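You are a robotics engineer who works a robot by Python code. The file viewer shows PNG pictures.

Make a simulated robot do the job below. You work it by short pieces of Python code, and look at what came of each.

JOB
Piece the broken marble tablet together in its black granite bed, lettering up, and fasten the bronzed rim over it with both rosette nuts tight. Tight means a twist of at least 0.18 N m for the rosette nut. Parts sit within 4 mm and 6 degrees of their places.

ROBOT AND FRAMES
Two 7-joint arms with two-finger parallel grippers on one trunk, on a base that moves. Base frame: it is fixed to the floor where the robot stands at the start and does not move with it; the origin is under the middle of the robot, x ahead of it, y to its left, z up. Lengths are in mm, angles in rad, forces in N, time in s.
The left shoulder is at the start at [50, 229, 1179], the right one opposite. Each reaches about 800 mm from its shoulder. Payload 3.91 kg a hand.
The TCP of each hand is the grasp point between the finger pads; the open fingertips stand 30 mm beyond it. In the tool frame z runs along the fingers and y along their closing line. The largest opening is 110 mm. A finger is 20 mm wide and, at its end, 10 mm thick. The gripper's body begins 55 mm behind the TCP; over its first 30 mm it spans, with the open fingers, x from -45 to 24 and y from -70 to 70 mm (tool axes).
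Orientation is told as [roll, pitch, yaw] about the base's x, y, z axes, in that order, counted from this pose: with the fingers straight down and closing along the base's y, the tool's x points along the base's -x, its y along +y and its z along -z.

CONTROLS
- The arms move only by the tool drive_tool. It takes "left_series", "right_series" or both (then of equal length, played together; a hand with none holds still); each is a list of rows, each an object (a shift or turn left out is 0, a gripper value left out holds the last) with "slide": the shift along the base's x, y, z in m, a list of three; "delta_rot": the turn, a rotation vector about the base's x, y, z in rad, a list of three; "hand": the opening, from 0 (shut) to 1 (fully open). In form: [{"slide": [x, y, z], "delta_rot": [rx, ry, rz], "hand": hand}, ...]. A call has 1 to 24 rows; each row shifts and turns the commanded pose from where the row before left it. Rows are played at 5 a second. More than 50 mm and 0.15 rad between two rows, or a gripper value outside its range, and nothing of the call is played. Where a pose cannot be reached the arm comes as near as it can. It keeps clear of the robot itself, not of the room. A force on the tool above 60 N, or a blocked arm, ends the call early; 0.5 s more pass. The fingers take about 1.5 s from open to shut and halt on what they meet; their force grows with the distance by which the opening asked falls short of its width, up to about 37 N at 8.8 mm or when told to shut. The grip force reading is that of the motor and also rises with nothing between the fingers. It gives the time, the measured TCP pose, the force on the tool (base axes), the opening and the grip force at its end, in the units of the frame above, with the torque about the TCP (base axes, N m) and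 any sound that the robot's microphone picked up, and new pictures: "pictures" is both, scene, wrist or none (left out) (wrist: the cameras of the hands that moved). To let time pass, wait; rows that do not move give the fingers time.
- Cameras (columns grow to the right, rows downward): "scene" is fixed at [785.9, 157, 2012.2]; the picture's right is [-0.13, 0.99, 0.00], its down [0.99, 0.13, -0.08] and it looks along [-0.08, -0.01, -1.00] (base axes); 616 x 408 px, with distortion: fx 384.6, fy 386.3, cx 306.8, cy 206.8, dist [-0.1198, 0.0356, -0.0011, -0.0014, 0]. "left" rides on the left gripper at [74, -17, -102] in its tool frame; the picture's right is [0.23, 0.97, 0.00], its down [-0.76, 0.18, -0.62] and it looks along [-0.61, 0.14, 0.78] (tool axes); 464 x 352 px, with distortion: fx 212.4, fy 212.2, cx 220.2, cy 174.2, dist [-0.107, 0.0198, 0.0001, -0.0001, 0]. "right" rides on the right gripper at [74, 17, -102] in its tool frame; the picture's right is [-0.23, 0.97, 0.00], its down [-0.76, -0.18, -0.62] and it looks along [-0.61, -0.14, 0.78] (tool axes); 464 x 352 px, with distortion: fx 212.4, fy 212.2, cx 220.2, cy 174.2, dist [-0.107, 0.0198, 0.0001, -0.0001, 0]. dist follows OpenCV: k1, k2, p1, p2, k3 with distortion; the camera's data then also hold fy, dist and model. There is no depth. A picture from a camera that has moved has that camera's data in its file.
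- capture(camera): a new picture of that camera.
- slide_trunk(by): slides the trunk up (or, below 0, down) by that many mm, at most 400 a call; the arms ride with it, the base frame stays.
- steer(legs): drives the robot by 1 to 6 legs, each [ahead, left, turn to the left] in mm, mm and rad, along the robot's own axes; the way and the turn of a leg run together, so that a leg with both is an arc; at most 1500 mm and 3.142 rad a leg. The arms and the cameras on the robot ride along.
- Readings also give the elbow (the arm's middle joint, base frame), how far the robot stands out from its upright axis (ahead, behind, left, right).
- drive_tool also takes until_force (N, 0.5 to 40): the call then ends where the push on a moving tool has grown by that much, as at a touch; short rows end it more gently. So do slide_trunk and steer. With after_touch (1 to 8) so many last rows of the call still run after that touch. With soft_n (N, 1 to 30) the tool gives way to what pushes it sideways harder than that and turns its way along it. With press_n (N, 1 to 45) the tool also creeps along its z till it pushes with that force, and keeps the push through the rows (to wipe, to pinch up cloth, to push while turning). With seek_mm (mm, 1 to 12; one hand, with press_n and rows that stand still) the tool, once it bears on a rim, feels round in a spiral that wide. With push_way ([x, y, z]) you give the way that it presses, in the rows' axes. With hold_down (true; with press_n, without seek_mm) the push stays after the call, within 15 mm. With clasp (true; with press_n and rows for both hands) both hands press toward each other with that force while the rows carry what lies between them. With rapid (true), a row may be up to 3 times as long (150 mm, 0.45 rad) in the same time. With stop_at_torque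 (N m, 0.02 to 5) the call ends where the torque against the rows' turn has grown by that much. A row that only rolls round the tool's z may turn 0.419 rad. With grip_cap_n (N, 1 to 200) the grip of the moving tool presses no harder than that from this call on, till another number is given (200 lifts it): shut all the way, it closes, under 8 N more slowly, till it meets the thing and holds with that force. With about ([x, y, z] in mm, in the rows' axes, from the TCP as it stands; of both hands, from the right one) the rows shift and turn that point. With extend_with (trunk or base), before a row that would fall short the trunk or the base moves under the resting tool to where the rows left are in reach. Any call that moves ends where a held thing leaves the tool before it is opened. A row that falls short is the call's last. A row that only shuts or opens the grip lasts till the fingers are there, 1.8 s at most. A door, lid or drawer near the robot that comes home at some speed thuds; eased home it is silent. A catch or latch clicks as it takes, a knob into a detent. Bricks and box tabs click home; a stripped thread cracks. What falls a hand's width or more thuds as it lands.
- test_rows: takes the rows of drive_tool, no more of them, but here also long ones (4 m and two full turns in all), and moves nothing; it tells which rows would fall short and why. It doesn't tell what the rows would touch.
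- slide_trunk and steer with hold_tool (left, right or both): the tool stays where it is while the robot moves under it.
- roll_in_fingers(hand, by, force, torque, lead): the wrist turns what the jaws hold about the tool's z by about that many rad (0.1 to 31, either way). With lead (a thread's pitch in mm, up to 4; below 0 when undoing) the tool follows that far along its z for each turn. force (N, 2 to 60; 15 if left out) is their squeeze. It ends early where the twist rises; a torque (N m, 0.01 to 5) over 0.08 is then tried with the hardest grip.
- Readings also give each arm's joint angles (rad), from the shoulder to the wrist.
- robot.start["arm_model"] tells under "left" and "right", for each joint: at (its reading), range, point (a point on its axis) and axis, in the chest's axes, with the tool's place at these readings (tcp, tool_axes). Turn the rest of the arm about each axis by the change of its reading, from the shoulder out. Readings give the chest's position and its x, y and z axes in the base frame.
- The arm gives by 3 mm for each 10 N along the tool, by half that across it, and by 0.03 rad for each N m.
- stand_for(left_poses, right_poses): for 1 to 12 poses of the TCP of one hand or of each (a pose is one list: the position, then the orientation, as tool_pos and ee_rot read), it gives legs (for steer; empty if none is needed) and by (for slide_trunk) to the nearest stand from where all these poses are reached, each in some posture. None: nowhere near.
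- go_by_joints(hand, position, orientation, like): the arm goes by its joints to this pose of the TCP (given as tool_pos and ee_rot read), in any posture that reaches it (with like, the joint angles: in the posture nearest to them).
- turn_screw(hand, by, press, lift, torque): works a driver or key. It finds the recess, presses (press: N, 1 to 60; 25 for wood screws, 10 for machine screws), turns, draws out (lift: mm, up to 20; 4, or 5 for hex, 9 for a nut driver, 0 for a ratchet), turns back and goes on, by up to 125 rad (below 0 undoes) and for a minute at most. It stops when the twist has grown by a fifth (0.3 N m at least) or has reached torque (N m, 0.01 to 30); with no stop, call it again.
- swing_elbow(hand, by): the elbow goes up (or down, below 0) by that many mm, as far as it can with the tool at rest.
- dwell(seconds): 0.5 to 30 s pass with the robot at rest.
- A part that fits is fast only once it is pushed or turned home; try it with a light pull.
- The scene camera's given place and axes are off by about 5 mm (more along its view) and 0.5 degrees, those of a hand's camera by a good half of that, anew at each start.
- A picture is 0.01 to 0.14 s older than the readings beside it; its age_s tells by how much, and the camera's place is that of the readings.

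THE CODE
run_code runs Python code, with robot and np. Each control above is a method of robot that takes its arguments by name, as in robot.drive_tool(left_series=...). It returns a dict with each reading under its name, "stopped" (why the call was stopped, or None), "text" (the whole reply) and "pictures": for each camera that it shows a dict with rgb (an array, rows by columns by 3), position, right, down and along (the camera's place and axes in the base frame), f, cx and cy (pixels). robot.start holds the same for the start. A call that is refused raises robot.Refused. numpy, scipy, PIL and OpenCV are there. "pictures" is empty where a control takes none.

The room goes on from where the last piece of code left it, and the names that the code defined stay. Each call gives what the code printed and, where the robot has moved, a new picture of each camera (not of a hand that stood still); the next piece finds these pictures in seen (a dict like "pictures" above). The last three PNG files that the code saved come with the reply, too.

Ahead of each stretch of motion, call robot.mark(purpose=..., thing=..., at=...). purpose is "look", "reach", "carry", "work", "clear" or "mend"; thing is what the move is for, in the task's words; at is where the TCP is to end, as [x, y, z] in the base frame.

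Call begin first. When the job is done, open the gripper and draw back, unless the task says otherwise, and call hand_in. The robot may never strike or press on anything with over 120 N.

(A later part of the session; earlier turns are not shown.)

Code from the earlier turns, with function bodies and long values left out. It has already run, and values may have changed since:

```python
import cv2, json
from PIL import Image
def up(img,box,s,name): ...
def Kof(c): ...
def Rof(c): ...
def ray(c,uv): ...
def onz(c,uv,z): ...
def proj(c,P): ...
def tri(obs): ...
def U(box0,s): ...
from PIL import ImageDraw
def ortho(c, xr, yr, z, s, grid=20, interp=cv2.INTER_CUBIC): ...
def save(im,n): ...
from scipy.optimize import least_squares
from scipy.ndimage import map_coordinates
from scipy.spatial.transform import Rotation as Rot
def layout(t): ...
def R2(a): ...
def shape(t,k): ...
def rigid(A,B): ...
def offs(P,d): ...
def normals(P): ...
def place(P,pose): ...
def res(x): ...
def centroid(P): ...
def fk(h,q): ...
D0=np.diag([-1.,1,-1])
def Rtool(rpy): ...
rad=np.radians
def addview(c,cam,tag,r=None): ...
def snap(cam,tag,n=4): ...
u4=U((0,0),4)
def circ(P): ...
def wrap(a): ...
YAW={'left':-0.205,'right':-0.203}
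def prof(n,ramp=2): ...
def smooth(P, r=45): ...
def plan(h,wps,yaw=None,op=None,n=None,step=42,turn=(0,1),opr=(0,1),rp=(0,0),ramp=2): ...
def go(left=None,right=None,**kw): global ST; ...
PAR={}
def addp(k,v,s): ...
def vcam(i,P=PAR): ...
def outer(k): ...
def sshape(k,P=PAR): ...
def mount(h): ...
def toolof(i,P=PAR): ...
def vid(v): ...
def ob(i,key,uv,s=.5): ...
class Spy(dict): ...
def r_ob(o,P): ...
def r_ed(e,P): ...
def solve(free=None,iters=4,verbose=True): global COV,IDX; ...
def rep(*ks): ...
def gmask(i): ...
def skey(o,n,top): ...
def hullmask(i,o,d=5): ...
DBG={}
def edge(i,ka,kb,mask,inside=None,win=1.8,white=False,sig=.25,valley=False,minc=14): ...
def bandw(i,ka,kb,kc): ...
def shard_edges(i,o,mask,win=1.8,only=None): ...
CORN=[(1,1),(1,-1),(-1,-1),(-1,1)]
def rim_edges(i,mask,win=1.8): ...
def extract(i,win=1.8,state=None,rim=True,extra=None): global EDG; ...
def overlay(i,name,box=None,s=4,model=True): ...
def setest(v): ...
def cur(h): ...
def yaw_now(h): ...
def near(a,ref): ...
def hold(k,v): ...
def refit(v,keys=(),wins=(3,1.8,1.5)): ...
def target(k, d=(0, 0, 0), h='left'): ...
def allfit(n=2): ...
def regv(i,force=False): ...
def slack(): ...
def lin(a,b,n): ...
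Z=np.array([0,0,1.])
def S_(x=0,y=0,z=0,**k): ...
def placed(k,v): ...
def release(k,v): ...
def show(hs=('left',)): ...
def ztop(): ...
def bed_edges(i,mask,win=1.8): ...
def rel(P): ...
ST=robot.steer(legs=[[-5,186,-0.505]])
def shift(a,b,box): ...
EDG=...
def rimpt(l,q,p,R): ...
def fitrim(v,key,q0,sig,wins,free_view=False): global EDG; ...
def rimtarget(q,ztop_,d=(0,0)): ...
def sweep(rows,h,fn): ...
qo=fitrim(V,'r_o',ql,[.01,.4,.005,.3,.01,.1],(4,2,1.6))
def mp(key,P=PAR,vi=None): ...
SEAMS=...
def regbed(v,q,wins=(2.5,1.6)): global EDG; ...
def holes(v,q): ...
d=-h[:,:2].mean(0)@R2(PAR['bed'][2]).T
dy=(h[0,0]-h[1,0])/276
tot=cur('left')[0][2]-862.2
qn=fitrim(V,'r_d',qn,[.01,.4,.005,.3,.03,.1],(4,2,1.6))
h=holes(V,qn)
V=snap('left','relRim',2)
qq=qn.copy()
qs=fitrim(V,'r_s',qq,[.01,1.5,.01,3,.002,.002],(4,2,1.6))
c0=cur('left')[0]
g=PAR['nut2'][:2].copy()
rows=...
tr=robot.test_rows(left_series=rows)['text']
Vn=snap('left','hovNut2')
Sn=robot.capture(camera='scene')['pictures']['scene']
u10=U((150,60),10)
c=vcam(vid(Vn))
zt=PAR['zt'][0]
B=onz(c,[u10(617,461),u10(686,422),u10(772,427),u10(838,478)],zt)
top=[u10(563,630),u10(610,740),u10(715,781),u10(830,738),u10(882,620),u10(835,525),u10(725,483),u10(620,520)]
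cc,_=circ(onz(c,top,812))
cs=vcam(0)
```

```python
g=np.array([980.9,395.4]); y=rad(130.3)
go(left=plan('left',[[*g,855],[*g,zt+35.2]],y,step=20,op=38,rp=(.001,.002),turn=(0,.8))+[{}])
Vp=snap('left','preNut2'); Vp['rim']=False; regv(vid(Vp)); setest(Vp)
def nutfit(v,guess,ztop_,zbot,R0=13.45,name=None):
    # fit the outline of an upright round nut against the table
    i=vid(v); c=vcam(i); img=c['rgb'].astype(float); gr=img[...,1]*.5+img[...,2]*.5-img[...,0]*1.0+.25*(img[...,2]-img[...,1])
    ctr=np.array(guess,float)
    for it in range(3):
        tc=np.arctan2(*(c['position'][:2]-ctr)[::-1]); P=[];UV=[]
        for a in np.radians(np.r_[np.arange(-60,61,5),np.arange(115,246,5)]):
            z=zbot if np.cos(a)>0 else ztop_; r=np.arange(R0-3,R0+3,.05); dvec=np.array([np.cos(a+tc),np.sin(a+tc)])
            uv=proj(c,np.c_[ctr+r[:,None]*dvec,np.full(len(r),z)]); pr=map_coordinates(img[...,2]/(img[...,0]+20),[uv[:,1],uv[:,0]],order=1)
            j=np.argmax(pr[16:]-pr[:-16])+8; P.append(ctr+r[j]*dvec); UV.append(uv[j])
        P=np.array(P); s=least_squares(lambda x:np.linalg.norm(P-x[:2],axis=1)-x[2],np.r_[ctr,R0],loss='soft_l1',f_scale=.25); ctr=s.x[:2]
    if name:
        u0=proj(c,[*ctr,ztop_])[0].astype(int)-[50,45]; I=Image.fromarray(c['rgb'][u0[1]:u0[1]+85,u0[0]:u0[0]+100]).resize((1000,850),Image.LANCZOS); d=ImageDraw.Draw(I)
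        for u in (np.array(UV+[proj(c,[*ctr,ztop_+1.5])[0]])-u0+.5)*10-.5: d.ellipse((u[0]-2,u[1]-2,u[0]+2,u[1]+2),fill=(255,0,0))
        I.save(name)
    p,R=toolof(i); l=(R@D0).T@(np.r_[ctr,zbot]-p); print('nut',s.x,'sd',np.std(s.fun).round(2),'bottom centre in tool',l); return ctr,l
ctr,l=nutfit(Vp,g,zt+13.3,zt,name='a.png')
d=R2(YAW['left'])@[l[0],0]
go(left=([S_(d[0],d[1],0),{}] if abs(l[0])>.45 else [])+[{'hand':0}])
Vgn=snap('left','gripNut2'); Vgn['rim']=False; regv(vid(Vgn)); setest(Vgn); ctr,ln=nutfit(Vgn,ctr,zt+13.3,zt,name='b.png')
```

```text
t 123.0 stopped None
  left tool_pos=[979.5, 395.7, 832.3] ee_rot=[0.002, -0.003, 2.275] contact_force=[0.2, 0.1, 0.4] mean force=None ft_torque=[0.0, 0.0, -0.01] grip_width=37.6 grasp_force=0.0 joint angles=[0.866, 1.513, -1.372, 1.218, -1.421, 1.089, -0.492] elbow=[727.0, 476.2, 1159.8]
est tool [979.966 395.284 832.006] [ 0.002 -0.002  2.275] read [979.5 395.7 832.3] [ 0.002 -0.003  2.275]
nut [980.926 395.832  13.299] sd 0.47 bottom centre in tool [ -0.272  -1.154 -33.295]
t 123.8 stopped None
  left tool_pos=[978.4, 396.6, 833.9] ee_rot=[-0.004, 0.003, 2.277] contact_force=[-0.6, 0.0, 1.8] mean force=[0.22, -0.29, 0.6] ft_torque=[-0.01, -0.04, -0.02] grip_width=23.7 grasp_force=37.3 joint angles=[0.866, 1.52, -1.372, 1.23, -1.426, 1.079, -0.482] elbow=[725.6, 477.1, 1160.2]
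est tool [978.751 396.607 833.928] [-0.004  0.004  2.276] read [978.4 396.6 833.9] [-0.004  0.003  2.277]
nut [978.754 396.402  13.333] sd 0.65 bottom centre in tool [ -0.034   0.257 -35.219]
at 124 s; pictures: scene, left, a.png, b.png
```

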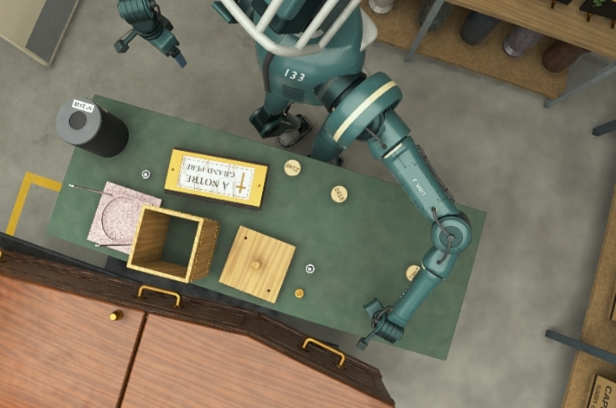

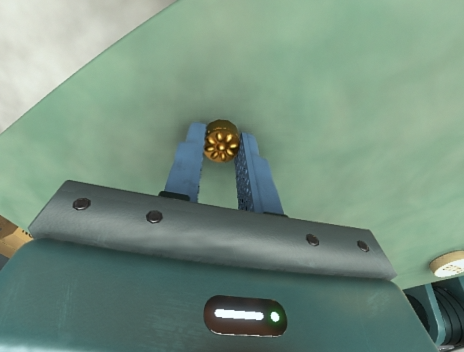

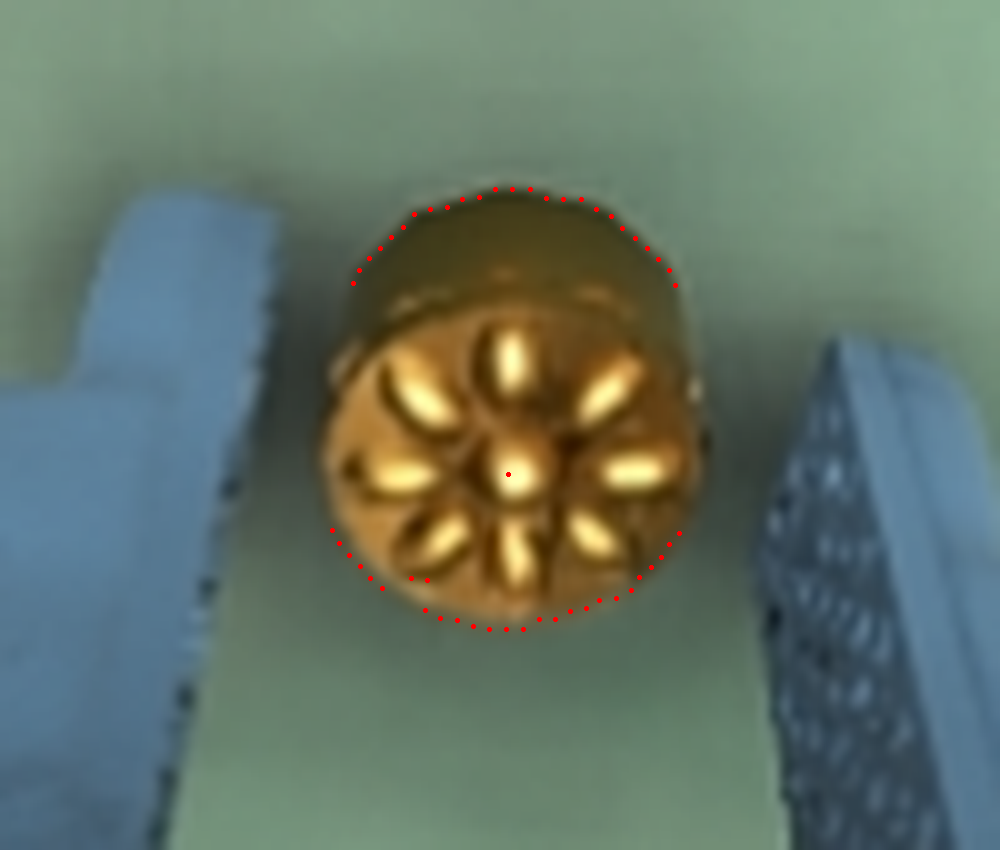

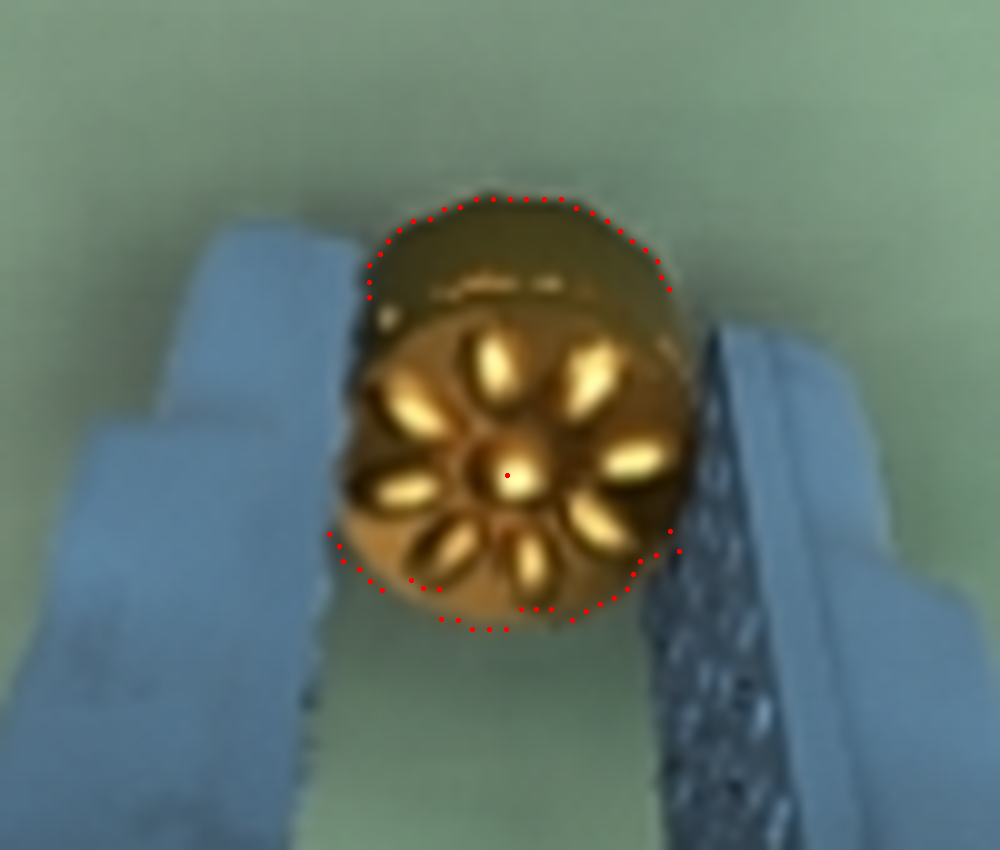

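```python
sL=mp(('st',1)); sR=mp(('st',-1)); print(sL,sR); c0=cur('left')[0]
robot.mark(purpose='carry',thing='first rosette nut',at=[float(sL[0]),float(sL[1]),875.])
rows=plan('left',[[c0[0]-3,c0[1]-3,915],[sL[0]+8,sL[1]+8,922],[sL[0],sL[1],903]],rad(200),turn=(.2,.95),step=44); tr=robot.test_rows(left_series=rows)['text']; print(len(rows),tr); assert tr.startswith('every')
go(left=(rows+[{},{}])[:24]); print([l for l in ST['text'].split('\n') if 'allow' in l])
V=snap('left','overStudL'); V['rim']=False; regv(vid(V)); setest(V)
up(V['rgb'],(0,0,464,235),4,'a.png'); up(V['rgb'],(170,80,270,175),10,'b.png'); print((proj(vcam(vid(V)),sL)-[170,80]+.5)*10-.5)
```

```text
[639.596  -9.687 842.401] [ 624.073 -285.358  842.401]
16 every row is in reach
t 127.5 stopped None
  left tool_pos=[641.1, -8.0, 902.5] ee_rot=[0.003, -0.008, -2.797] contact_force=[0.2, -0.1, -0.7] mean force=[0.24, 0.01, -0.54] ft_torque=[-0.03, 0.02, 0.02] grip_width=23.7 grasp_force=36.7 joint angles=[1.019, 0.679, -1.304, 2.182, -1.97, 1.721, 2.468] elbow=[783.7, 257.1, 1051.4]
["left joints allow a turn about the tool's z of: [5.585, -0.698]"]
est tool [640.665  -8.171 902.745] [ 0.003 -0.009 -2.798] read [641.1  -8.  902.5] [ 0.003 -0.008 -2.797]
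[[513.165 434.984]]
at 128 s; pictures: scene, left, a.png, b.png
```

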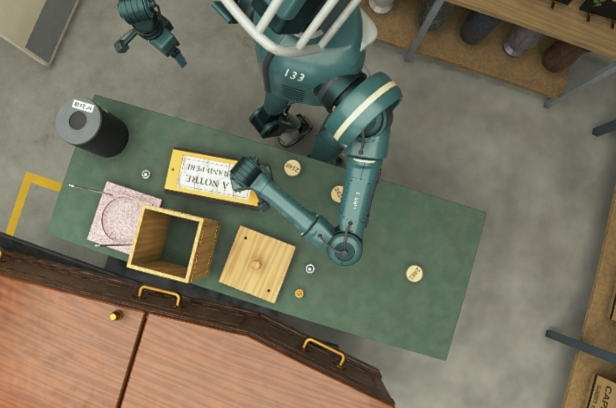

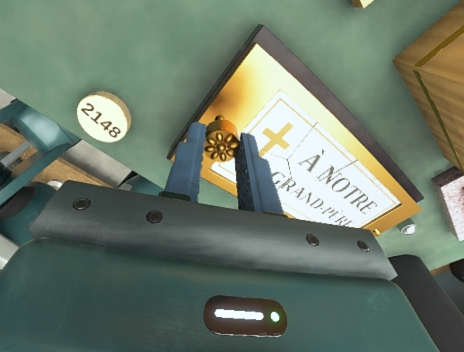

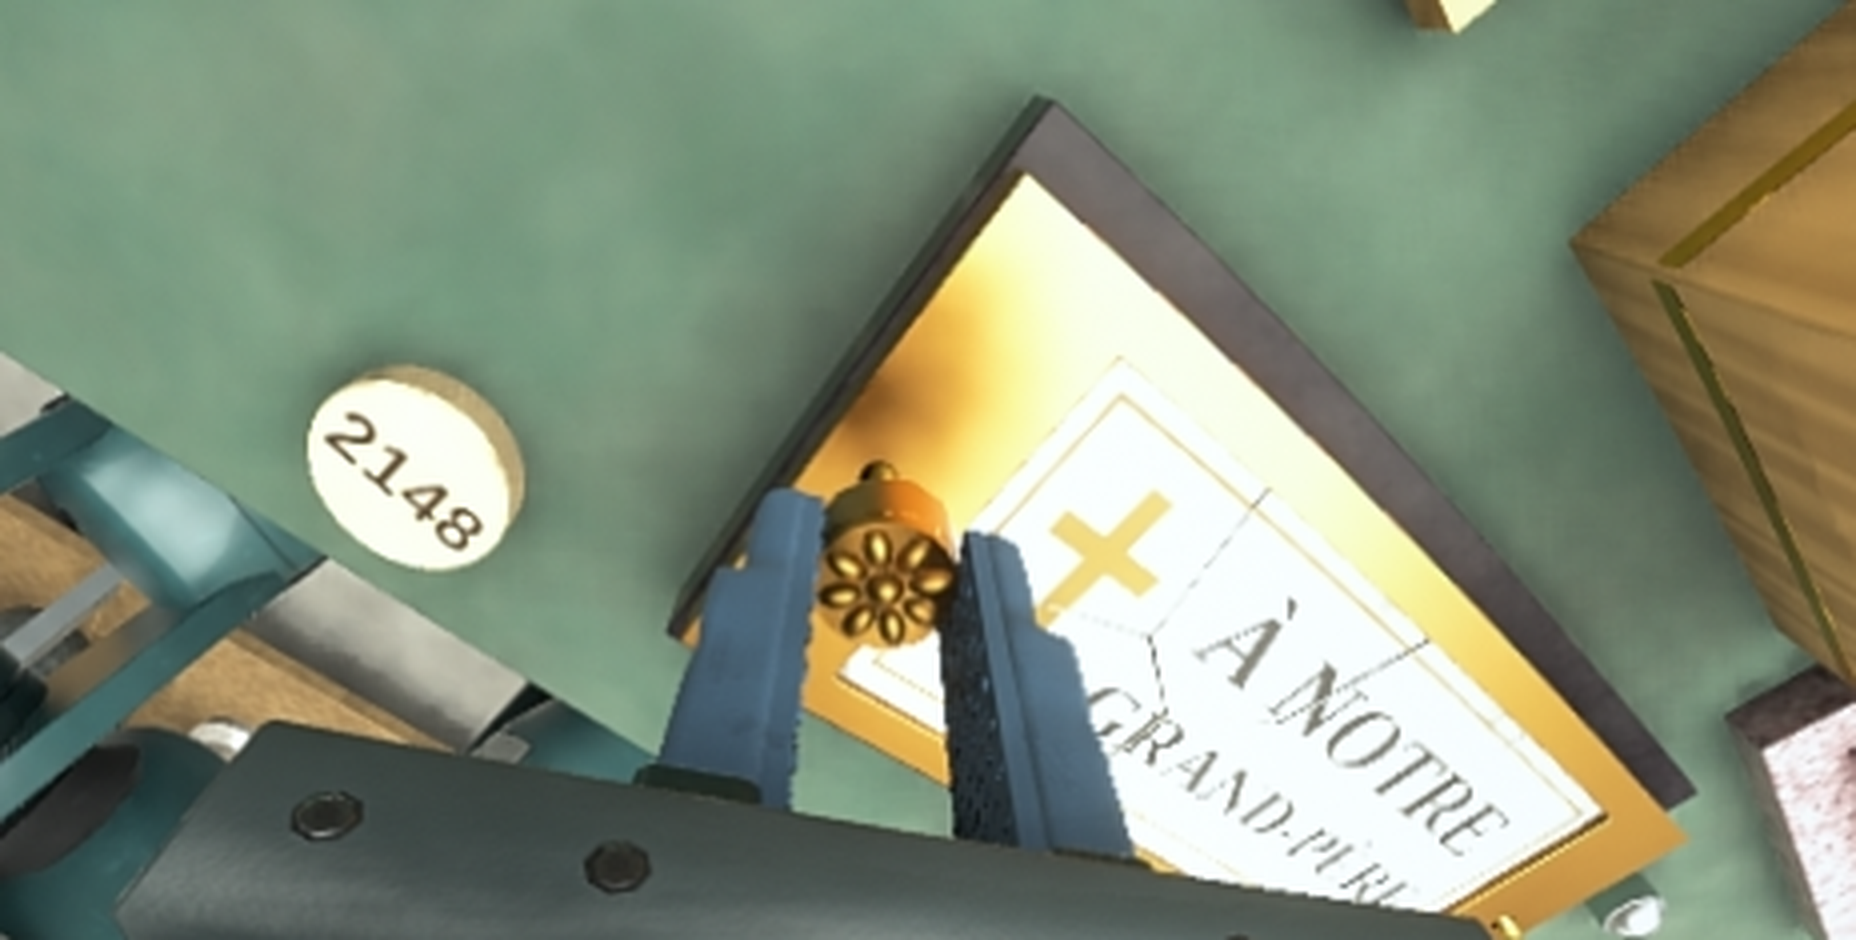

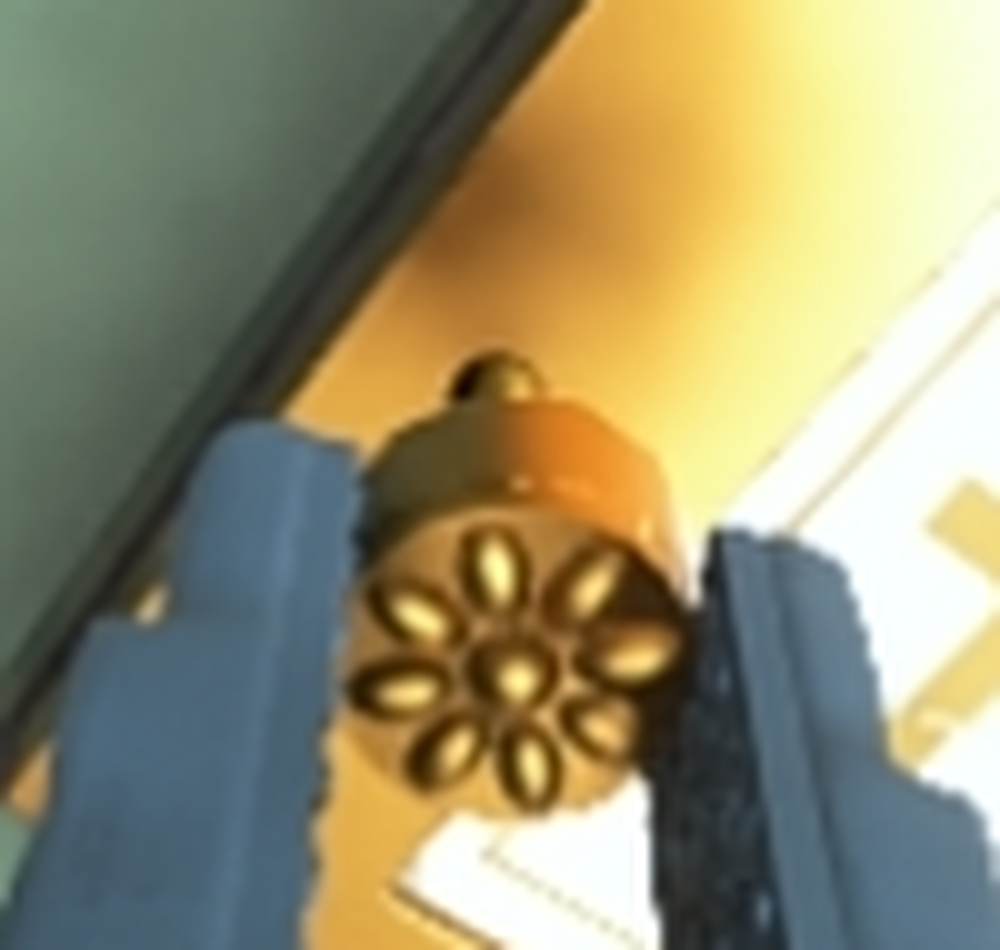

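```python
def regtop(v,wins=(3,1.8,1.6),sides=None):
    # register a view on the bed's far edge, its ends and the seams, with the rim on
    global EDG
    i=vid(v); regv(i)
    for w in wins:
        EDG=[e for e in EDG if e[0]!=i]; DBG[i]=[]; m=gmask(i); c=vcam(i); p,R=toolof(i)
        u=proj(c,p+R@[0,0,27])[0]; cv2.circle(m,(int(u[0]),int(u[1])),26,1,-1)
        mr=m.copy(); zr_=PAR['zt'][0]+PAR['hb'][0]+14.3
        def ring(hp,hq,z):
            P=np.vstack([np.linspace(np.array(a)*[hp,hq],np.array(b)*[hp,hq],25) for a,b in zip(CORN,CORN[1:]+CORN[:1])]); P=np.c_[place(P,PAR['bed']),np.full(len(P),z)]
            q=(P-c['position'])@Rof(c).T; return proj(c,P)[np.hypot(q[:,0],q[:,1])<2.2*q[:,2]].round().astype(np.int32)
        cv2.fillPoly(mr,[ring(64.5,153.5,zr_)],1)
        ms=np.ones_like(m); cv2.fillPoly(ms,[ring(46,112,zr_)],0); ms|=m
        for a,b,n1,n2 in SEAMS: edge(i,('seam',a,b,n1),('seam',a,b,n2),ms,None,min(w,2),valley=True,sig=.45)
        for a,b in zip(CORN,CORN[1:]+CORN[:1]):
            A,B=mp(('bo',*a,1)),mp(('bo',*b,1)); n=np.cross(B-A,Z); n*=np.sign(n[:2]@(A[:2]-PAR['bed'][:2])); z=0 if n@(c['position']-A)>0 else 1
            edge(i,('bo',*a,z),('bo',*b,z),mr,None,w,minc=8)
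        solve(['v%d'%i],3,False)
    print([(e[1][:4],np.abs(r_ed(e,PAR)).max().round(1)) for e in EDG if e[0]==i]); setest(v)
def nutoff(v,l,s):
    p,R=toolof(vid(v)); d=p+R@D0@l-s; print('nut bottom from stud top',d); return d
i=vid(V); ob(i,('bo',1,1,1),u4(1055,102),.5); ob(i,('bo',1,-1,1),u4(1699,796),.6)
regtop(V); ln=np.array([-.15,.15,-34.6]); nutoff(V,ln,sL); overlay(i,'a.png',model=False)
print('box corners',onz(vcam(i),[u4(1569,243),u4(1776,634)],zt))
tgt=sL-Rot.from_euler('z',YAW['left']).apply(ln)
go(left=plan('left',[tgt+12*Z,tgt+3*Z],n=3,rp=(0,0),turn=(0,.7))+[{}])
V=snap('left','nearStudL',3); V['rim']=False; regtop(V); d=nutoff(V,ln,sL)
assert np.abs(d[:2]).max()<2.5
go(left=[S_(-d[0],-d[1],-.6)]+[S_(0,0,-1.5)]*5+[{},{}],until_force=4)
V=snap('left','onStudL',3); V['rim']=False; regtop(V); d=nutoff(V,ln,sL); up(V['rgb'],(150,60,300,180),8,'b.png')
```

```text
[(('seam', 'A', 'OTT', 'T2'), np.float64(0.6)), (('seam', 'X', 'A', 'T1'), np.float64(0.3)), (('seam', 'A', 'G', 'V1'), np.float64(0.5)), (('bo', 1, 1, 1), np.float64(0.3)), (('bo', -1, 1, 0), np.float64(0.5))]
est tool [640.52   -8.351 902.218] [ 0.003 -0.009 -2.798] read [641.1  -8.  902.5] [ 0.003 -0.008 -2.797]
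nut bottom from stud top [ 0.86   1.042 25.218]
box corners [[ 765.856 -116.848  798.708]
 [ 747.66  -288.218  798.708]]
t 128.5 stopped None
  left tool_pos=[638.7, -10.6, 880.4] ee_rot=[-0.003, 0.007, -2.798] contact_force=[0.7, 0.4, -0.1] mean force=None ft_torque=[-0.02, -0.02, 0.0] grip_width=23.7 grasp_force=36.9 joint angles=[0.988, 0.658, -1.342, 2.149, -2.033, 1.698, 2.463] elbow=[778.6, 254.6, 1043.2]
[(('seam', 'A', 'OTT', 'T2'), np.float64(0.4)), (('seam', 'X', 'A', 'T1'), np.float64(0.1)), (('seam', 'A', 'G', 'V1'), np.float64(0.2)), (('bo', 1, 1, 1), np.float64(0.1)), (('bo', -1, 1, 0), np.float64(0.1))]
est tool [638.336 -10.886 880.288] [-0.003  0.006 -2.797] read [638.7 -10.6 880.4] [-0.003  0.007 -2.798]
nut bottom from stud top [-0.892 -1.124  3.288]
t 130.1 stopped stopped in row 5 (left hand): the force on the tool changed by as much as was asked; the commanded pose now lies on the row's line, as far along as the tool got
  left tool_pos=[639.8, -10.8, 878.4] ee_rot=[-0.003, 0.007, -2.798] contact_force=[0.8, 0.0, -0.2] mean force=None ft_torque=[-0.03, 0.01, 0.03] grip_width=23.7 grasp_force=36.8 joint angles=[0.983, 0.665, -1.346, 2.147, -2.039, 1.691, 2.456] elbow=[778.1, 254.0, 1040.8]
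  >> ["stopped in row 5 (left hand): the force on the tool changed by as much as was asked; the commanded pose now lies on the row's line, as far along as the tool got"]
[(('seam', 'A', 'OTT', 'T2'), np.float64(0.0)), (('seam', 'X', 'A', 'T1'), np.float64(0.1)), (('seam', 'A', 'G', 'V1'), np.float64(0.2)), (('bo', 1, 1, 1), np.float64(0.3)), (('bo', -1, 1, 0), np.float64(0.2))]
est tool [639.868  -9.536 877.478] [-0.004  0.008 -2.798] read [639.8 -10.8 878.4] [-0.003  0.007 -2.798]
nut bottom from stud top [0.676 0.269 0.479]
at 130 s; pictures: scene, left, a.png, b.png
```

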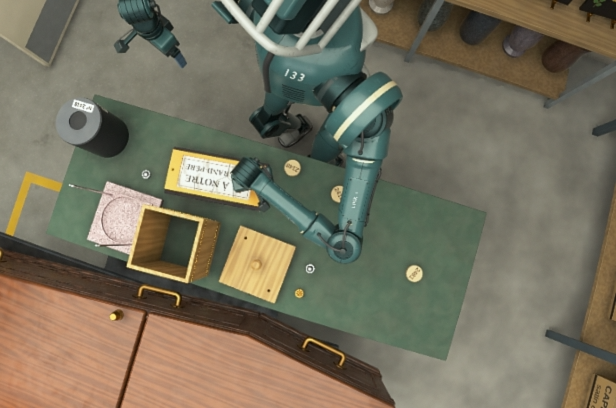

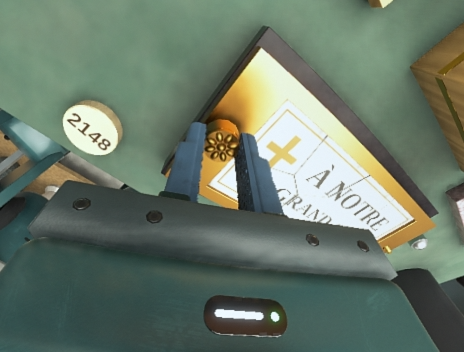

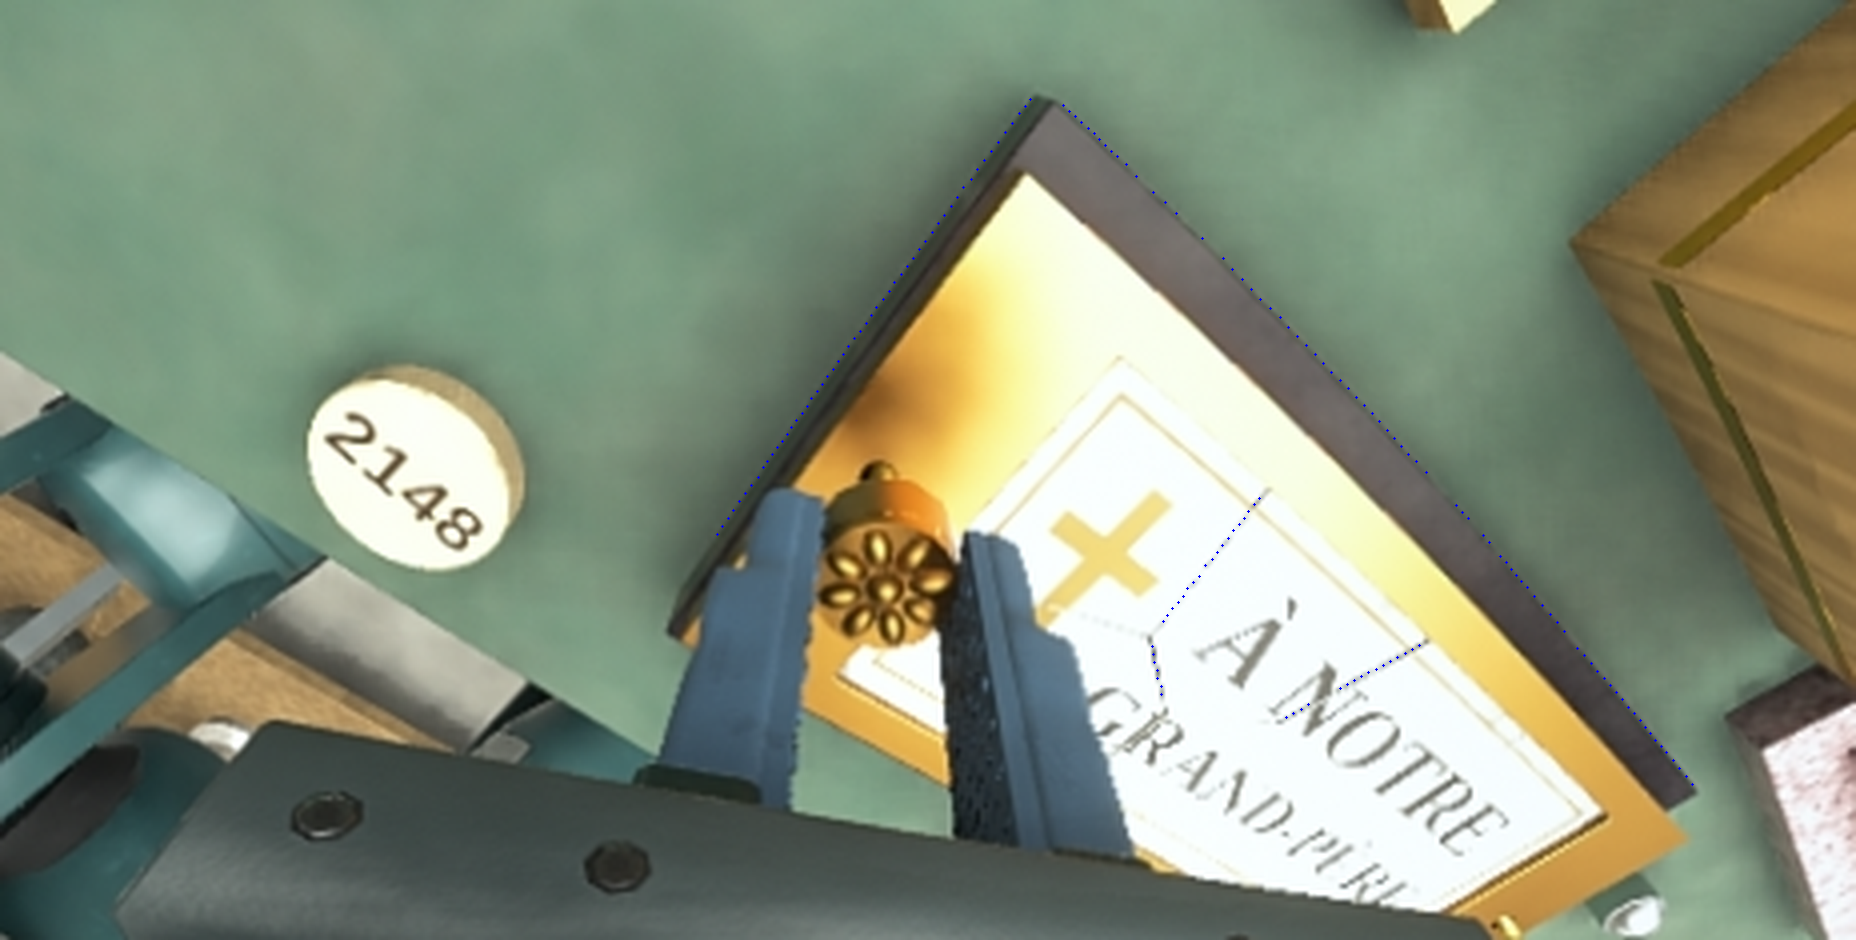

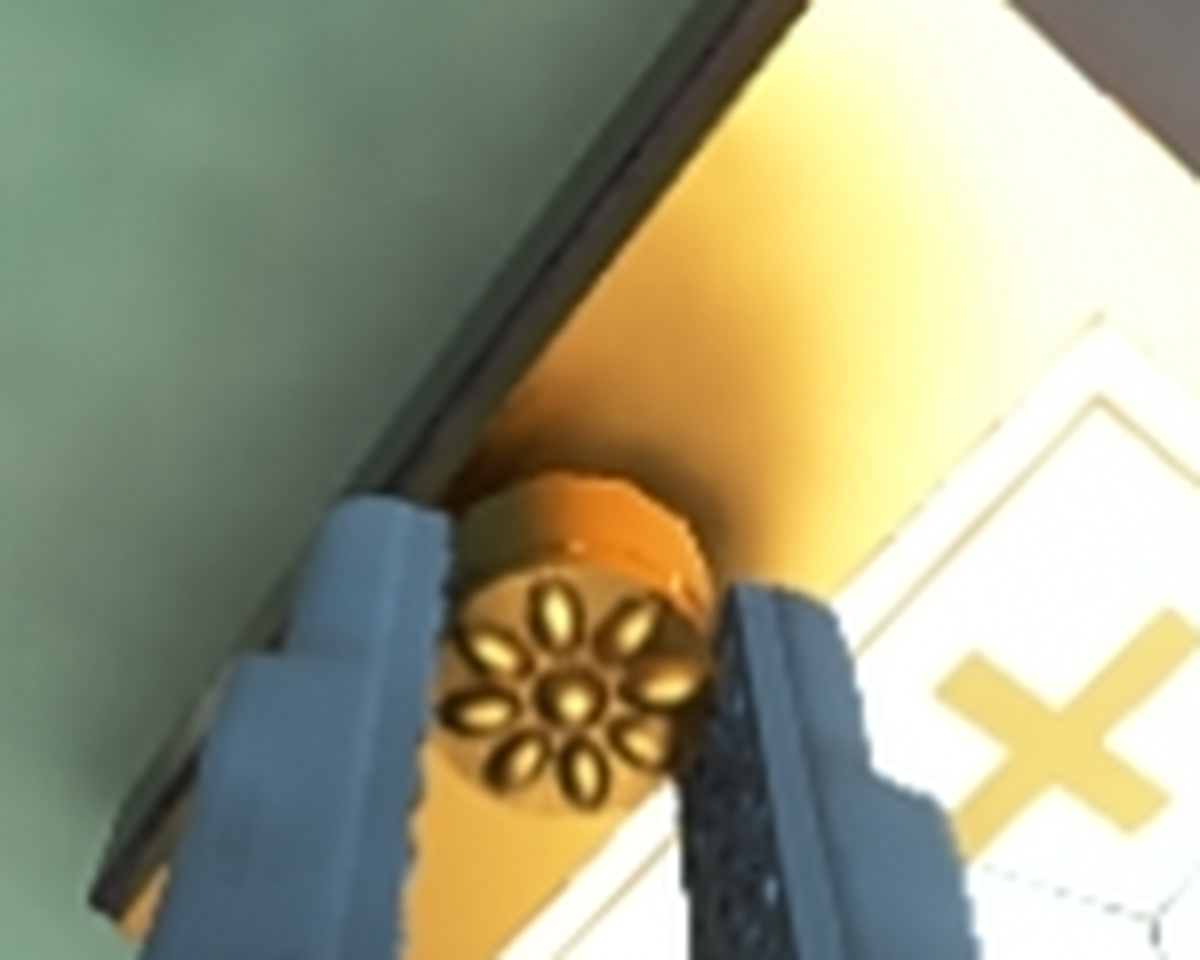

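```python
robot.mark(purpose='work',thing='first rosette nut',at=[float(sL[0]),float(sL[1]),869.])
go(left=[S_(-.7,-.3,-.3),{},{}],press_n=4)
V=snap('left','pressL',3); V['rim']=False; regtop(V); d=nutoff(V,ln,sL)
def turnrows(a,n): return [{'delta_rot':[0,0,-a/n]} for _ in range(n)]
go(left=turnrows(5.2,13),press_n=4,stop_at_torque=.2)
V=snap('left','turnL',3); V['rim']=False; regtop(V); d=nutoff(V,ln,sL); overlay(vid(V),'a.png',model=False)
```

```text
t 130.8 stopped None
  left tool_pos=[638.8, -11.6, 876.5] ee_rot=[-0.002, 0.007, -2.8] contact_force=[0.3, 0.9, 5.2] mean force=[0.24, 0.68, 4.51] ft_torque=[0.05, 0.0, -0.04] grip_width=23.7 grasp_force=36.7 joint angles=[0.983, 0.661, -1.346, 2.145, -2.04, 1.691, 2.456] elbow=[775.4, 254.6, 1042.1]
[(('seam', 'A', 'OTT', 'T2'), np.float64(0.4)), (('seam', 'X', 'A', 'T1'), np.float64(0.3)), (('seam', 'A', 'G', 'V1'), np.float64(0.2)), (('bo', 1, 1, 1), np.float64(0.2)), (('bo', -1, 1, 0), np.float64(0.5))]
est tool [639.363 -10.596 877.023] [-0.002  0.007 -2.798] read [638.8 -11.6 876.5] [-0.002  0.007 -2.8  ]
nut bottom from stud top [ 0.151 -0.844  0.024]
t 134.2 stopped None
  left tool_pos=[640.6, -10.5, 876.3] ee_rot=[-0.003, 0.006, -1.714] contact_force=[-0.6, -2.0, -1.1] mean force=None ft_torque=[-0.08, 0.0, 0.03] grip_width=23.7 grasp_force=37.6 joint angles=[1.428, 0.658, -1.829, 2.142, -1.854, 1.347, -2.616] elbow=[802.2, 229.3, 1139.0]
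[(('bo', 1, 1, 1), np.float64(0.6)), (('bo', -1, -1, 1), np.float64(0.5)), (('bo', -1, 1, 0), np.float64(0.2))]
est tool [639.425 -10.452 876.047] [-0.004  0.006 -1.715] read [640.6 -10.5 876.3] [-0.003  0.006 -1.714]
nut bottom from stud top [-0.105 -0.42  -0.953]
at 134 s; pictures: scene, left, a.png
```

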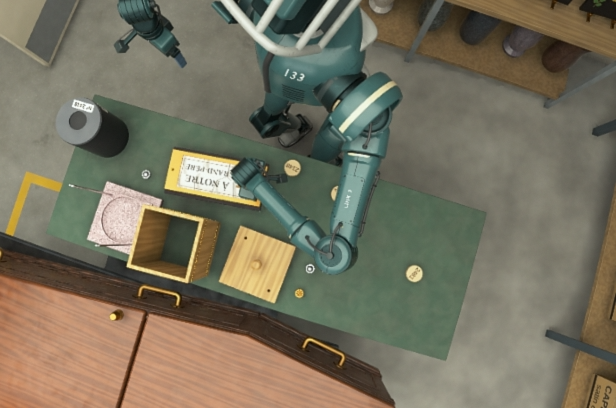

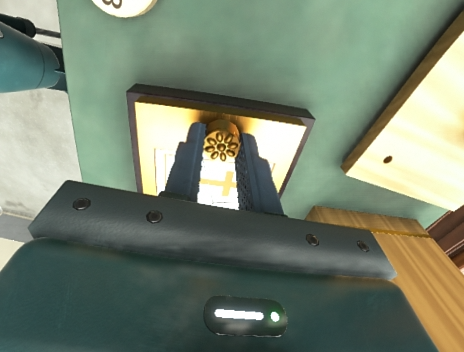

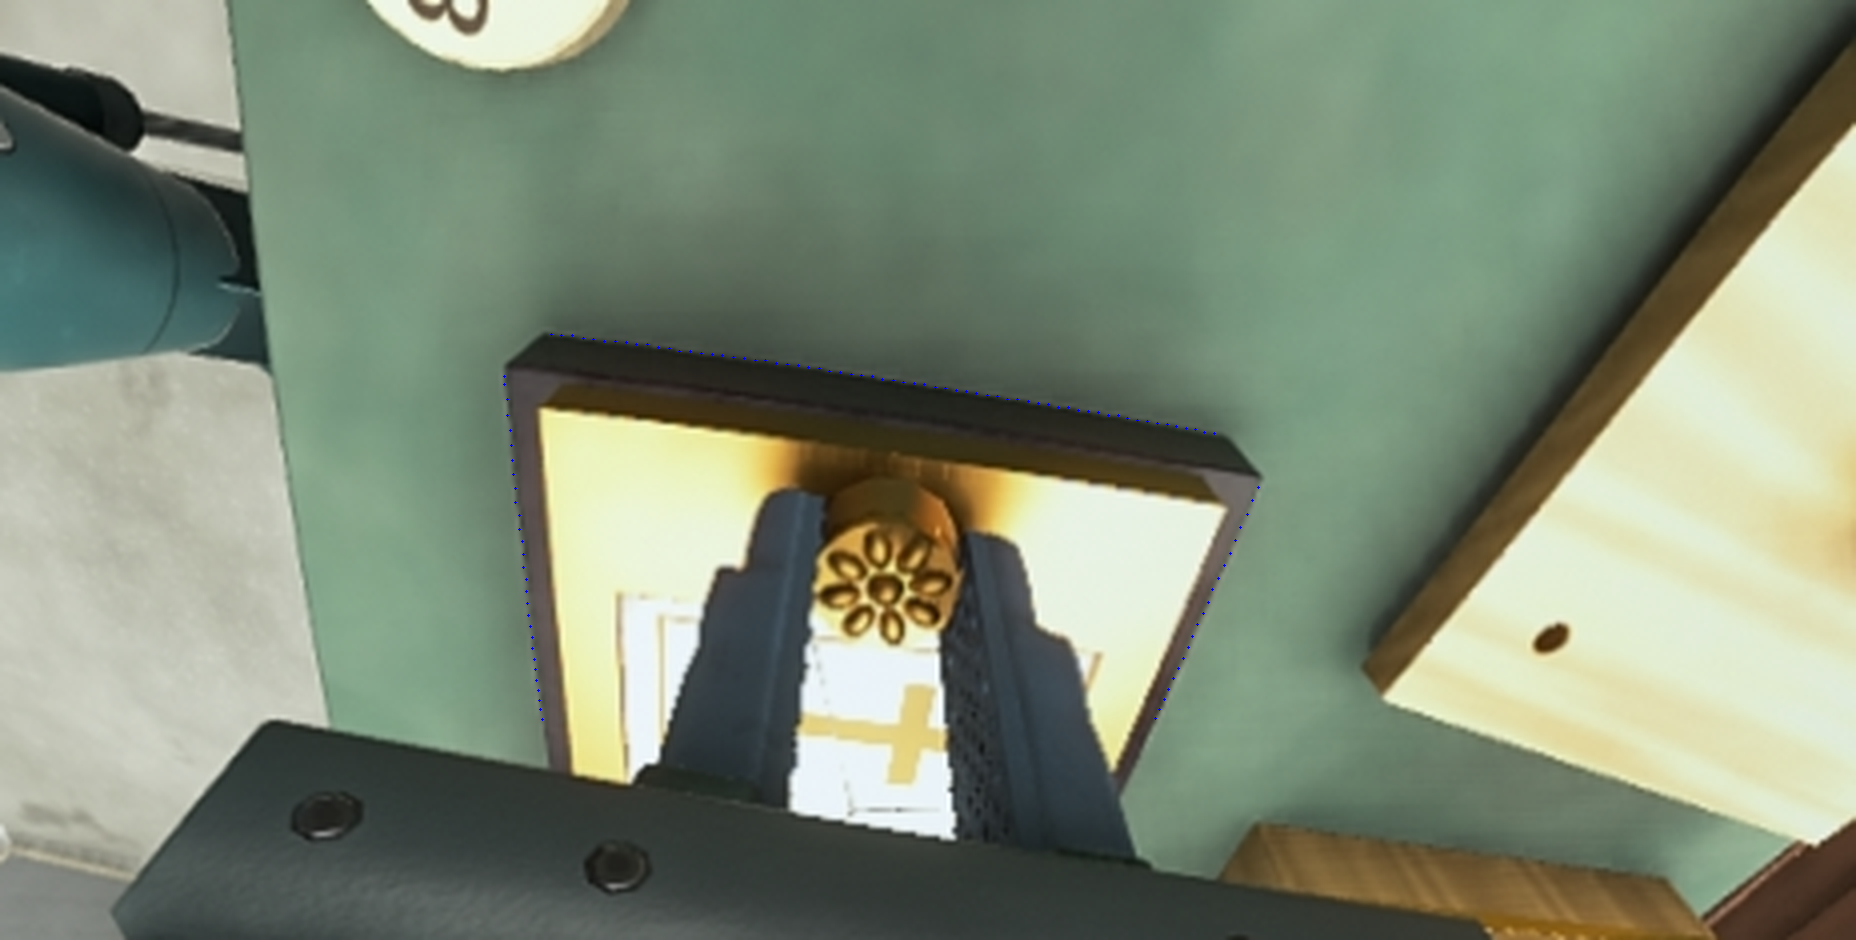

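```python
go(left=[S_(0,0,.8),S_(0,0,.7),{},{},{}])
V=snap('left','pullL',3); V['rim']=False; regtop(V); d=nutoff(V,ln,sL)
```

```text
t 135.3 stopped None
  left tool_pos=[639.6, -10.0, 877.6] ee_rot=[-0.002, 0.007, -1.709] contact_force=[0.5, -0.4, -0.5] mean force=[-0.01, 0.1, -0.81] ft_torque=[0.01, 0.02, -0.02] grip_width=23.7 grasp_force=36.9 joint angles=[1.429, 0.661, -1.827, 2.145, -1.848, 1.353, -2.613] elbow=[807.0, 229.2, 1138.7]
[(('bo', 1, 1, 1), np.float64(0.5)), (('bo', -1, -1, 1), np.float64(0.3)), (('bo', -1, 1, 0), np.float64(0.5))]
est tool [639.197  -9.26  877.814] [-0.002  0.008 -1.71 ] read [639.6 -10.  877.6] [-0.002  0.007 -1.709]
nut bottom from stud top [-0.266  0.845  0.816]
at 135 s; pictures: scene
```

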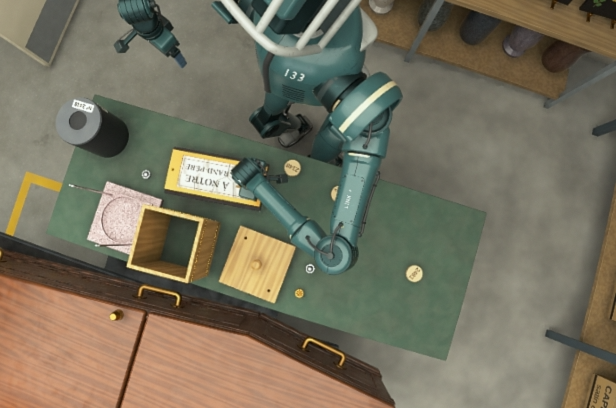

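```python
go(left=[S_(.2,-1.3,-.5)])
go(left=[{},{},{}],press_n=6,seek_mm=2)
V=snap('left','seekL',3); V['rim']=False; regtop(V); d=nutoff(V,ln,sL); up(V['rgb'],(150,60,300,180),8,'b.png')
```

```text
t 135.9 stopped None
  left tool_pos=[640.1, -10.5, 877.8] ee_rot=[-0.002, 0.007, -1.709] contact_force=[-0.2, 0.0, -0.5] mean force=None ft_torque=[-0.01, -0.03, -0.01] grip_width=23.7 grasp_force=37.3 joint angles=[1.428, 0.656, -1.827, 2.138, -1.85, 1.351, -2.615] elbow=[806.7, 225.6, 1139.3]
t 153.2 stopped None
  left tool_pos=[637.7, -10.9, 872.7] ee_rot=[0.008, 0.003, -1.722] contact_force=[3.2, -5.0, 7.2] mean force=[0.35, 0.99, 4.9] ft_torque=[-0.04, -0.03, 0.08] grip_width=23.7 grasp_force=36.7 joint angles=[1.407, 0.654, -1.822, 2.14, -1.88, 1.356, -2.618] elbow=[806.3, 226.7, 1133.9]
  >> ['the left tool went since the first touch: [-0.5, 0.4, -0.1]']
[(('bo', 1, 1, 1), np.float64(0.4)), (('bo', -1, -1, 1), np.float64(0.5)), (('bo', -1, 1, 0), np.float64(0.1))]
est tool [638.63  -10.598 872.305] [ 0.008  0.004 -1.723] read [637.7 -10.9 872.7] [ 0.008  0.003 -1.722]
nut bottom from stud top [-0.513 -0.686 -4.692]
at 153 s; pictures: scene, left, b.png
```

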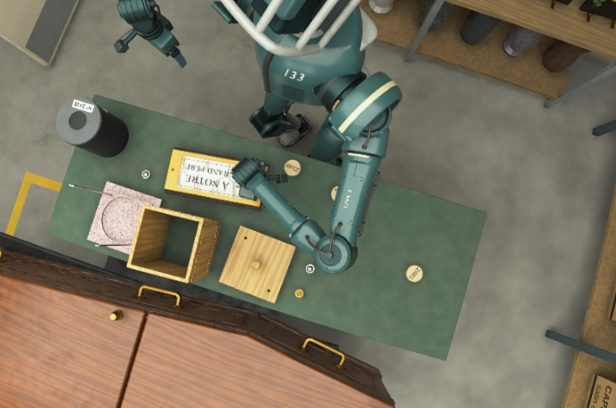

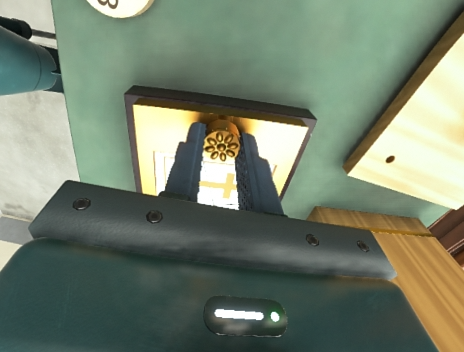

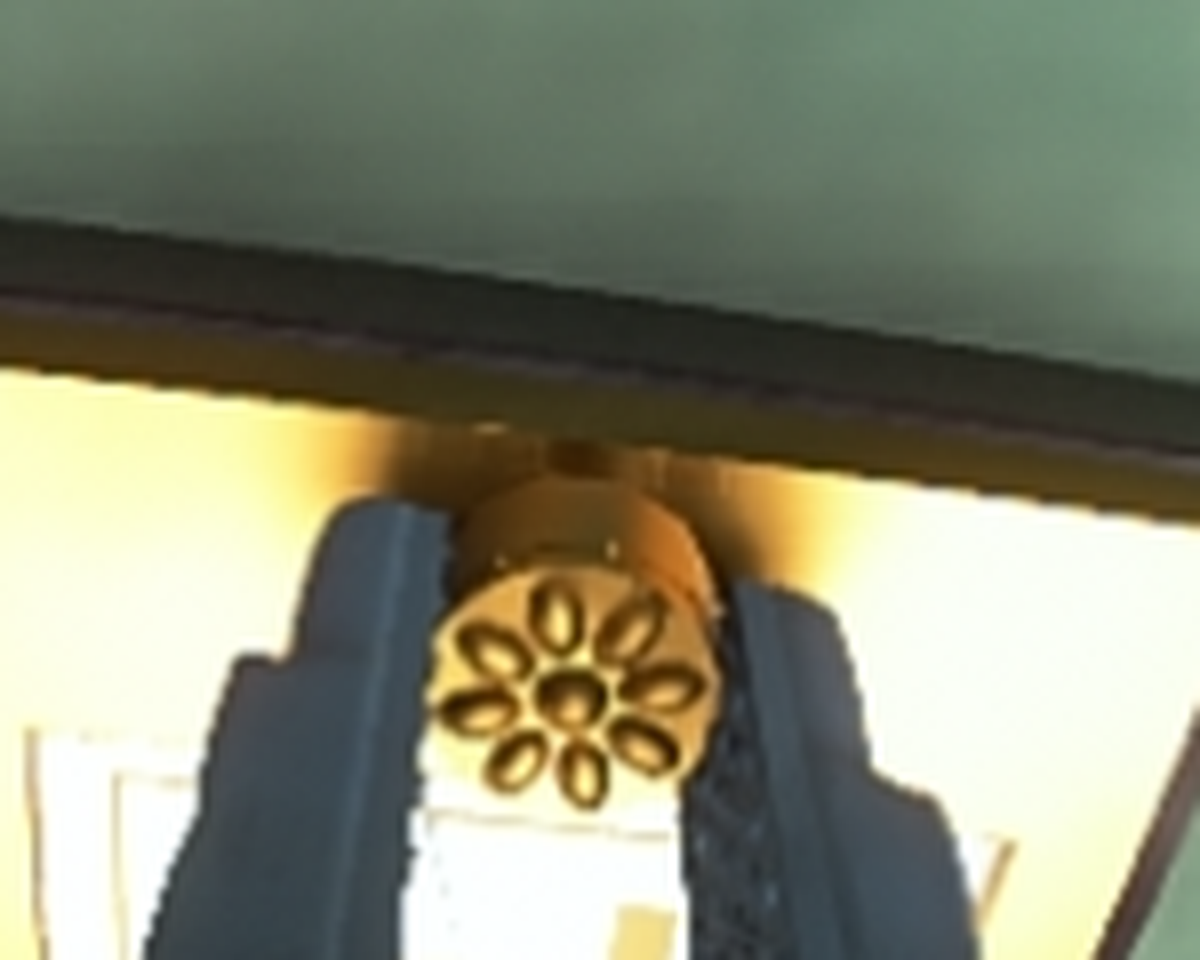

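```python
go(left=[S_(.7,-.5,.6,delta_rot=[-.002,.004,0]),{}])
ST=robot.roll_in_fingers(hand='left',by=31,force=15,torque=.26,lead=1.0); show(); print(ST['text'])
V=snap('left','rollL',3); V['rim']=False; regtop(V); d=nutoff(V,ln,sL); up(V['rgb'],(150,60,300,180),8,'b.png')
```

```text
t 153.6 stopped None
  left tool_pos=[638.1, -11.0, 872.7] ee_rot=[-0.001, 0.006, -1.715] contact_force=[1.4, -3.5, 3.8] mean force=None ft_torque=[-0.05, -0.05, -0.01] grip_width=23.7 grasp_force=37.2 joint angles=[1.405, 0.656, -1.819, 2.135, -1.871, 1.356, -2.616] elbow=[807.4, 228.4, 1133.3]
t 210.5 stopped the twist at the wrist rose to the torque asked for
  left tool_pos=[639.3, -9.5, 869.5] ee_rot=[0.004, -0.006, 0.958] contact_force=[-0.3, -0.3, -0.5] mean force=[0.12, 0.18, -0.13] ft_torque=[0.02, -0.01, -0.01] grip_width=37.8 grasp_force=0.0 joint angles=[0.983, 0.667, -1.37, 2.133, -2.047, 1.665, -0.075] elbow=[776.7, 254.7, 1043.2]
  >> ['fingers rolled: 19.216', 'strokes: 10']
t: 210.5
left_tool_pos: [639.3, -9.5, 869.5]
left_ee_rot: [0.004, -0.006, 0.958]
left_contact_force: [-0.3, -0.3, -0.5]
left_mean force: [0.12, 0.18, -0.13]
left_ft_torque: [0.02, -0.01, -0.01]
left_grip_width: 37.8
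left_grasp_force: 0.0
left_joint angles: [0.983, 0.667, -1.37, 2.133, -2.047, 1.665, -0.075]
left_elbow: [776.7, 254.7, 1043.2]
right_tool_pos: [333.8, -279.1, 1050.4]
right_ee_rot: [0.004, -0.002, 2.575]
right_contact_force: [-0.1, -0.1, -0.6]
right_mean force: [0.2, -0.2, -0.03]
right_ft_torque: [0.03, 0.0, 0.04]
right_grip_width: 94.3
right_grasp_force: 0.0
right_joint angles: [1.646, 1.438, -1.377, 2.457, -1.356, 1.735, 0.894]
right_elbow: [49.5, -354.3, 1187.7]
trunk travel left (down, up): [-401.0, 102.0]
robot x, y, heading: [312.6, 122.1, -0.716]
stands out: [392.0, 295.0, 468.0, 595.0]
chest position: [312.9, 121.2, 1180.2]
chest axes: [[0.7578, -0.6525, 0.0], [0.6525, 0.7578, 0.0], [0.0, 0.0, 1.0]]
fingers rolled: 19.216
strokes: 10
stopped: the twist at the wrist rose to the torque asked for
[(('seam', 'X', 'A', 'T1'), np.float64(0.2)), (('seam', 'A', 'G', 'V1'), np.float64(0.2)), (('bo', 1, 1, 1), np.float64(0.4)), (('bo', -1, -1, 1), np.float64(0.3))]
est tool [639.354 -10.686 869.204] [ 0.004 -0.005  0.959] read [639.3  -9.5 869.5] [ 0.004 -0.006  0.958]
nut bottom from stud top [-0.47  -0.817 -7.796]
at 211 s; pictures: scene, left, b.png
```

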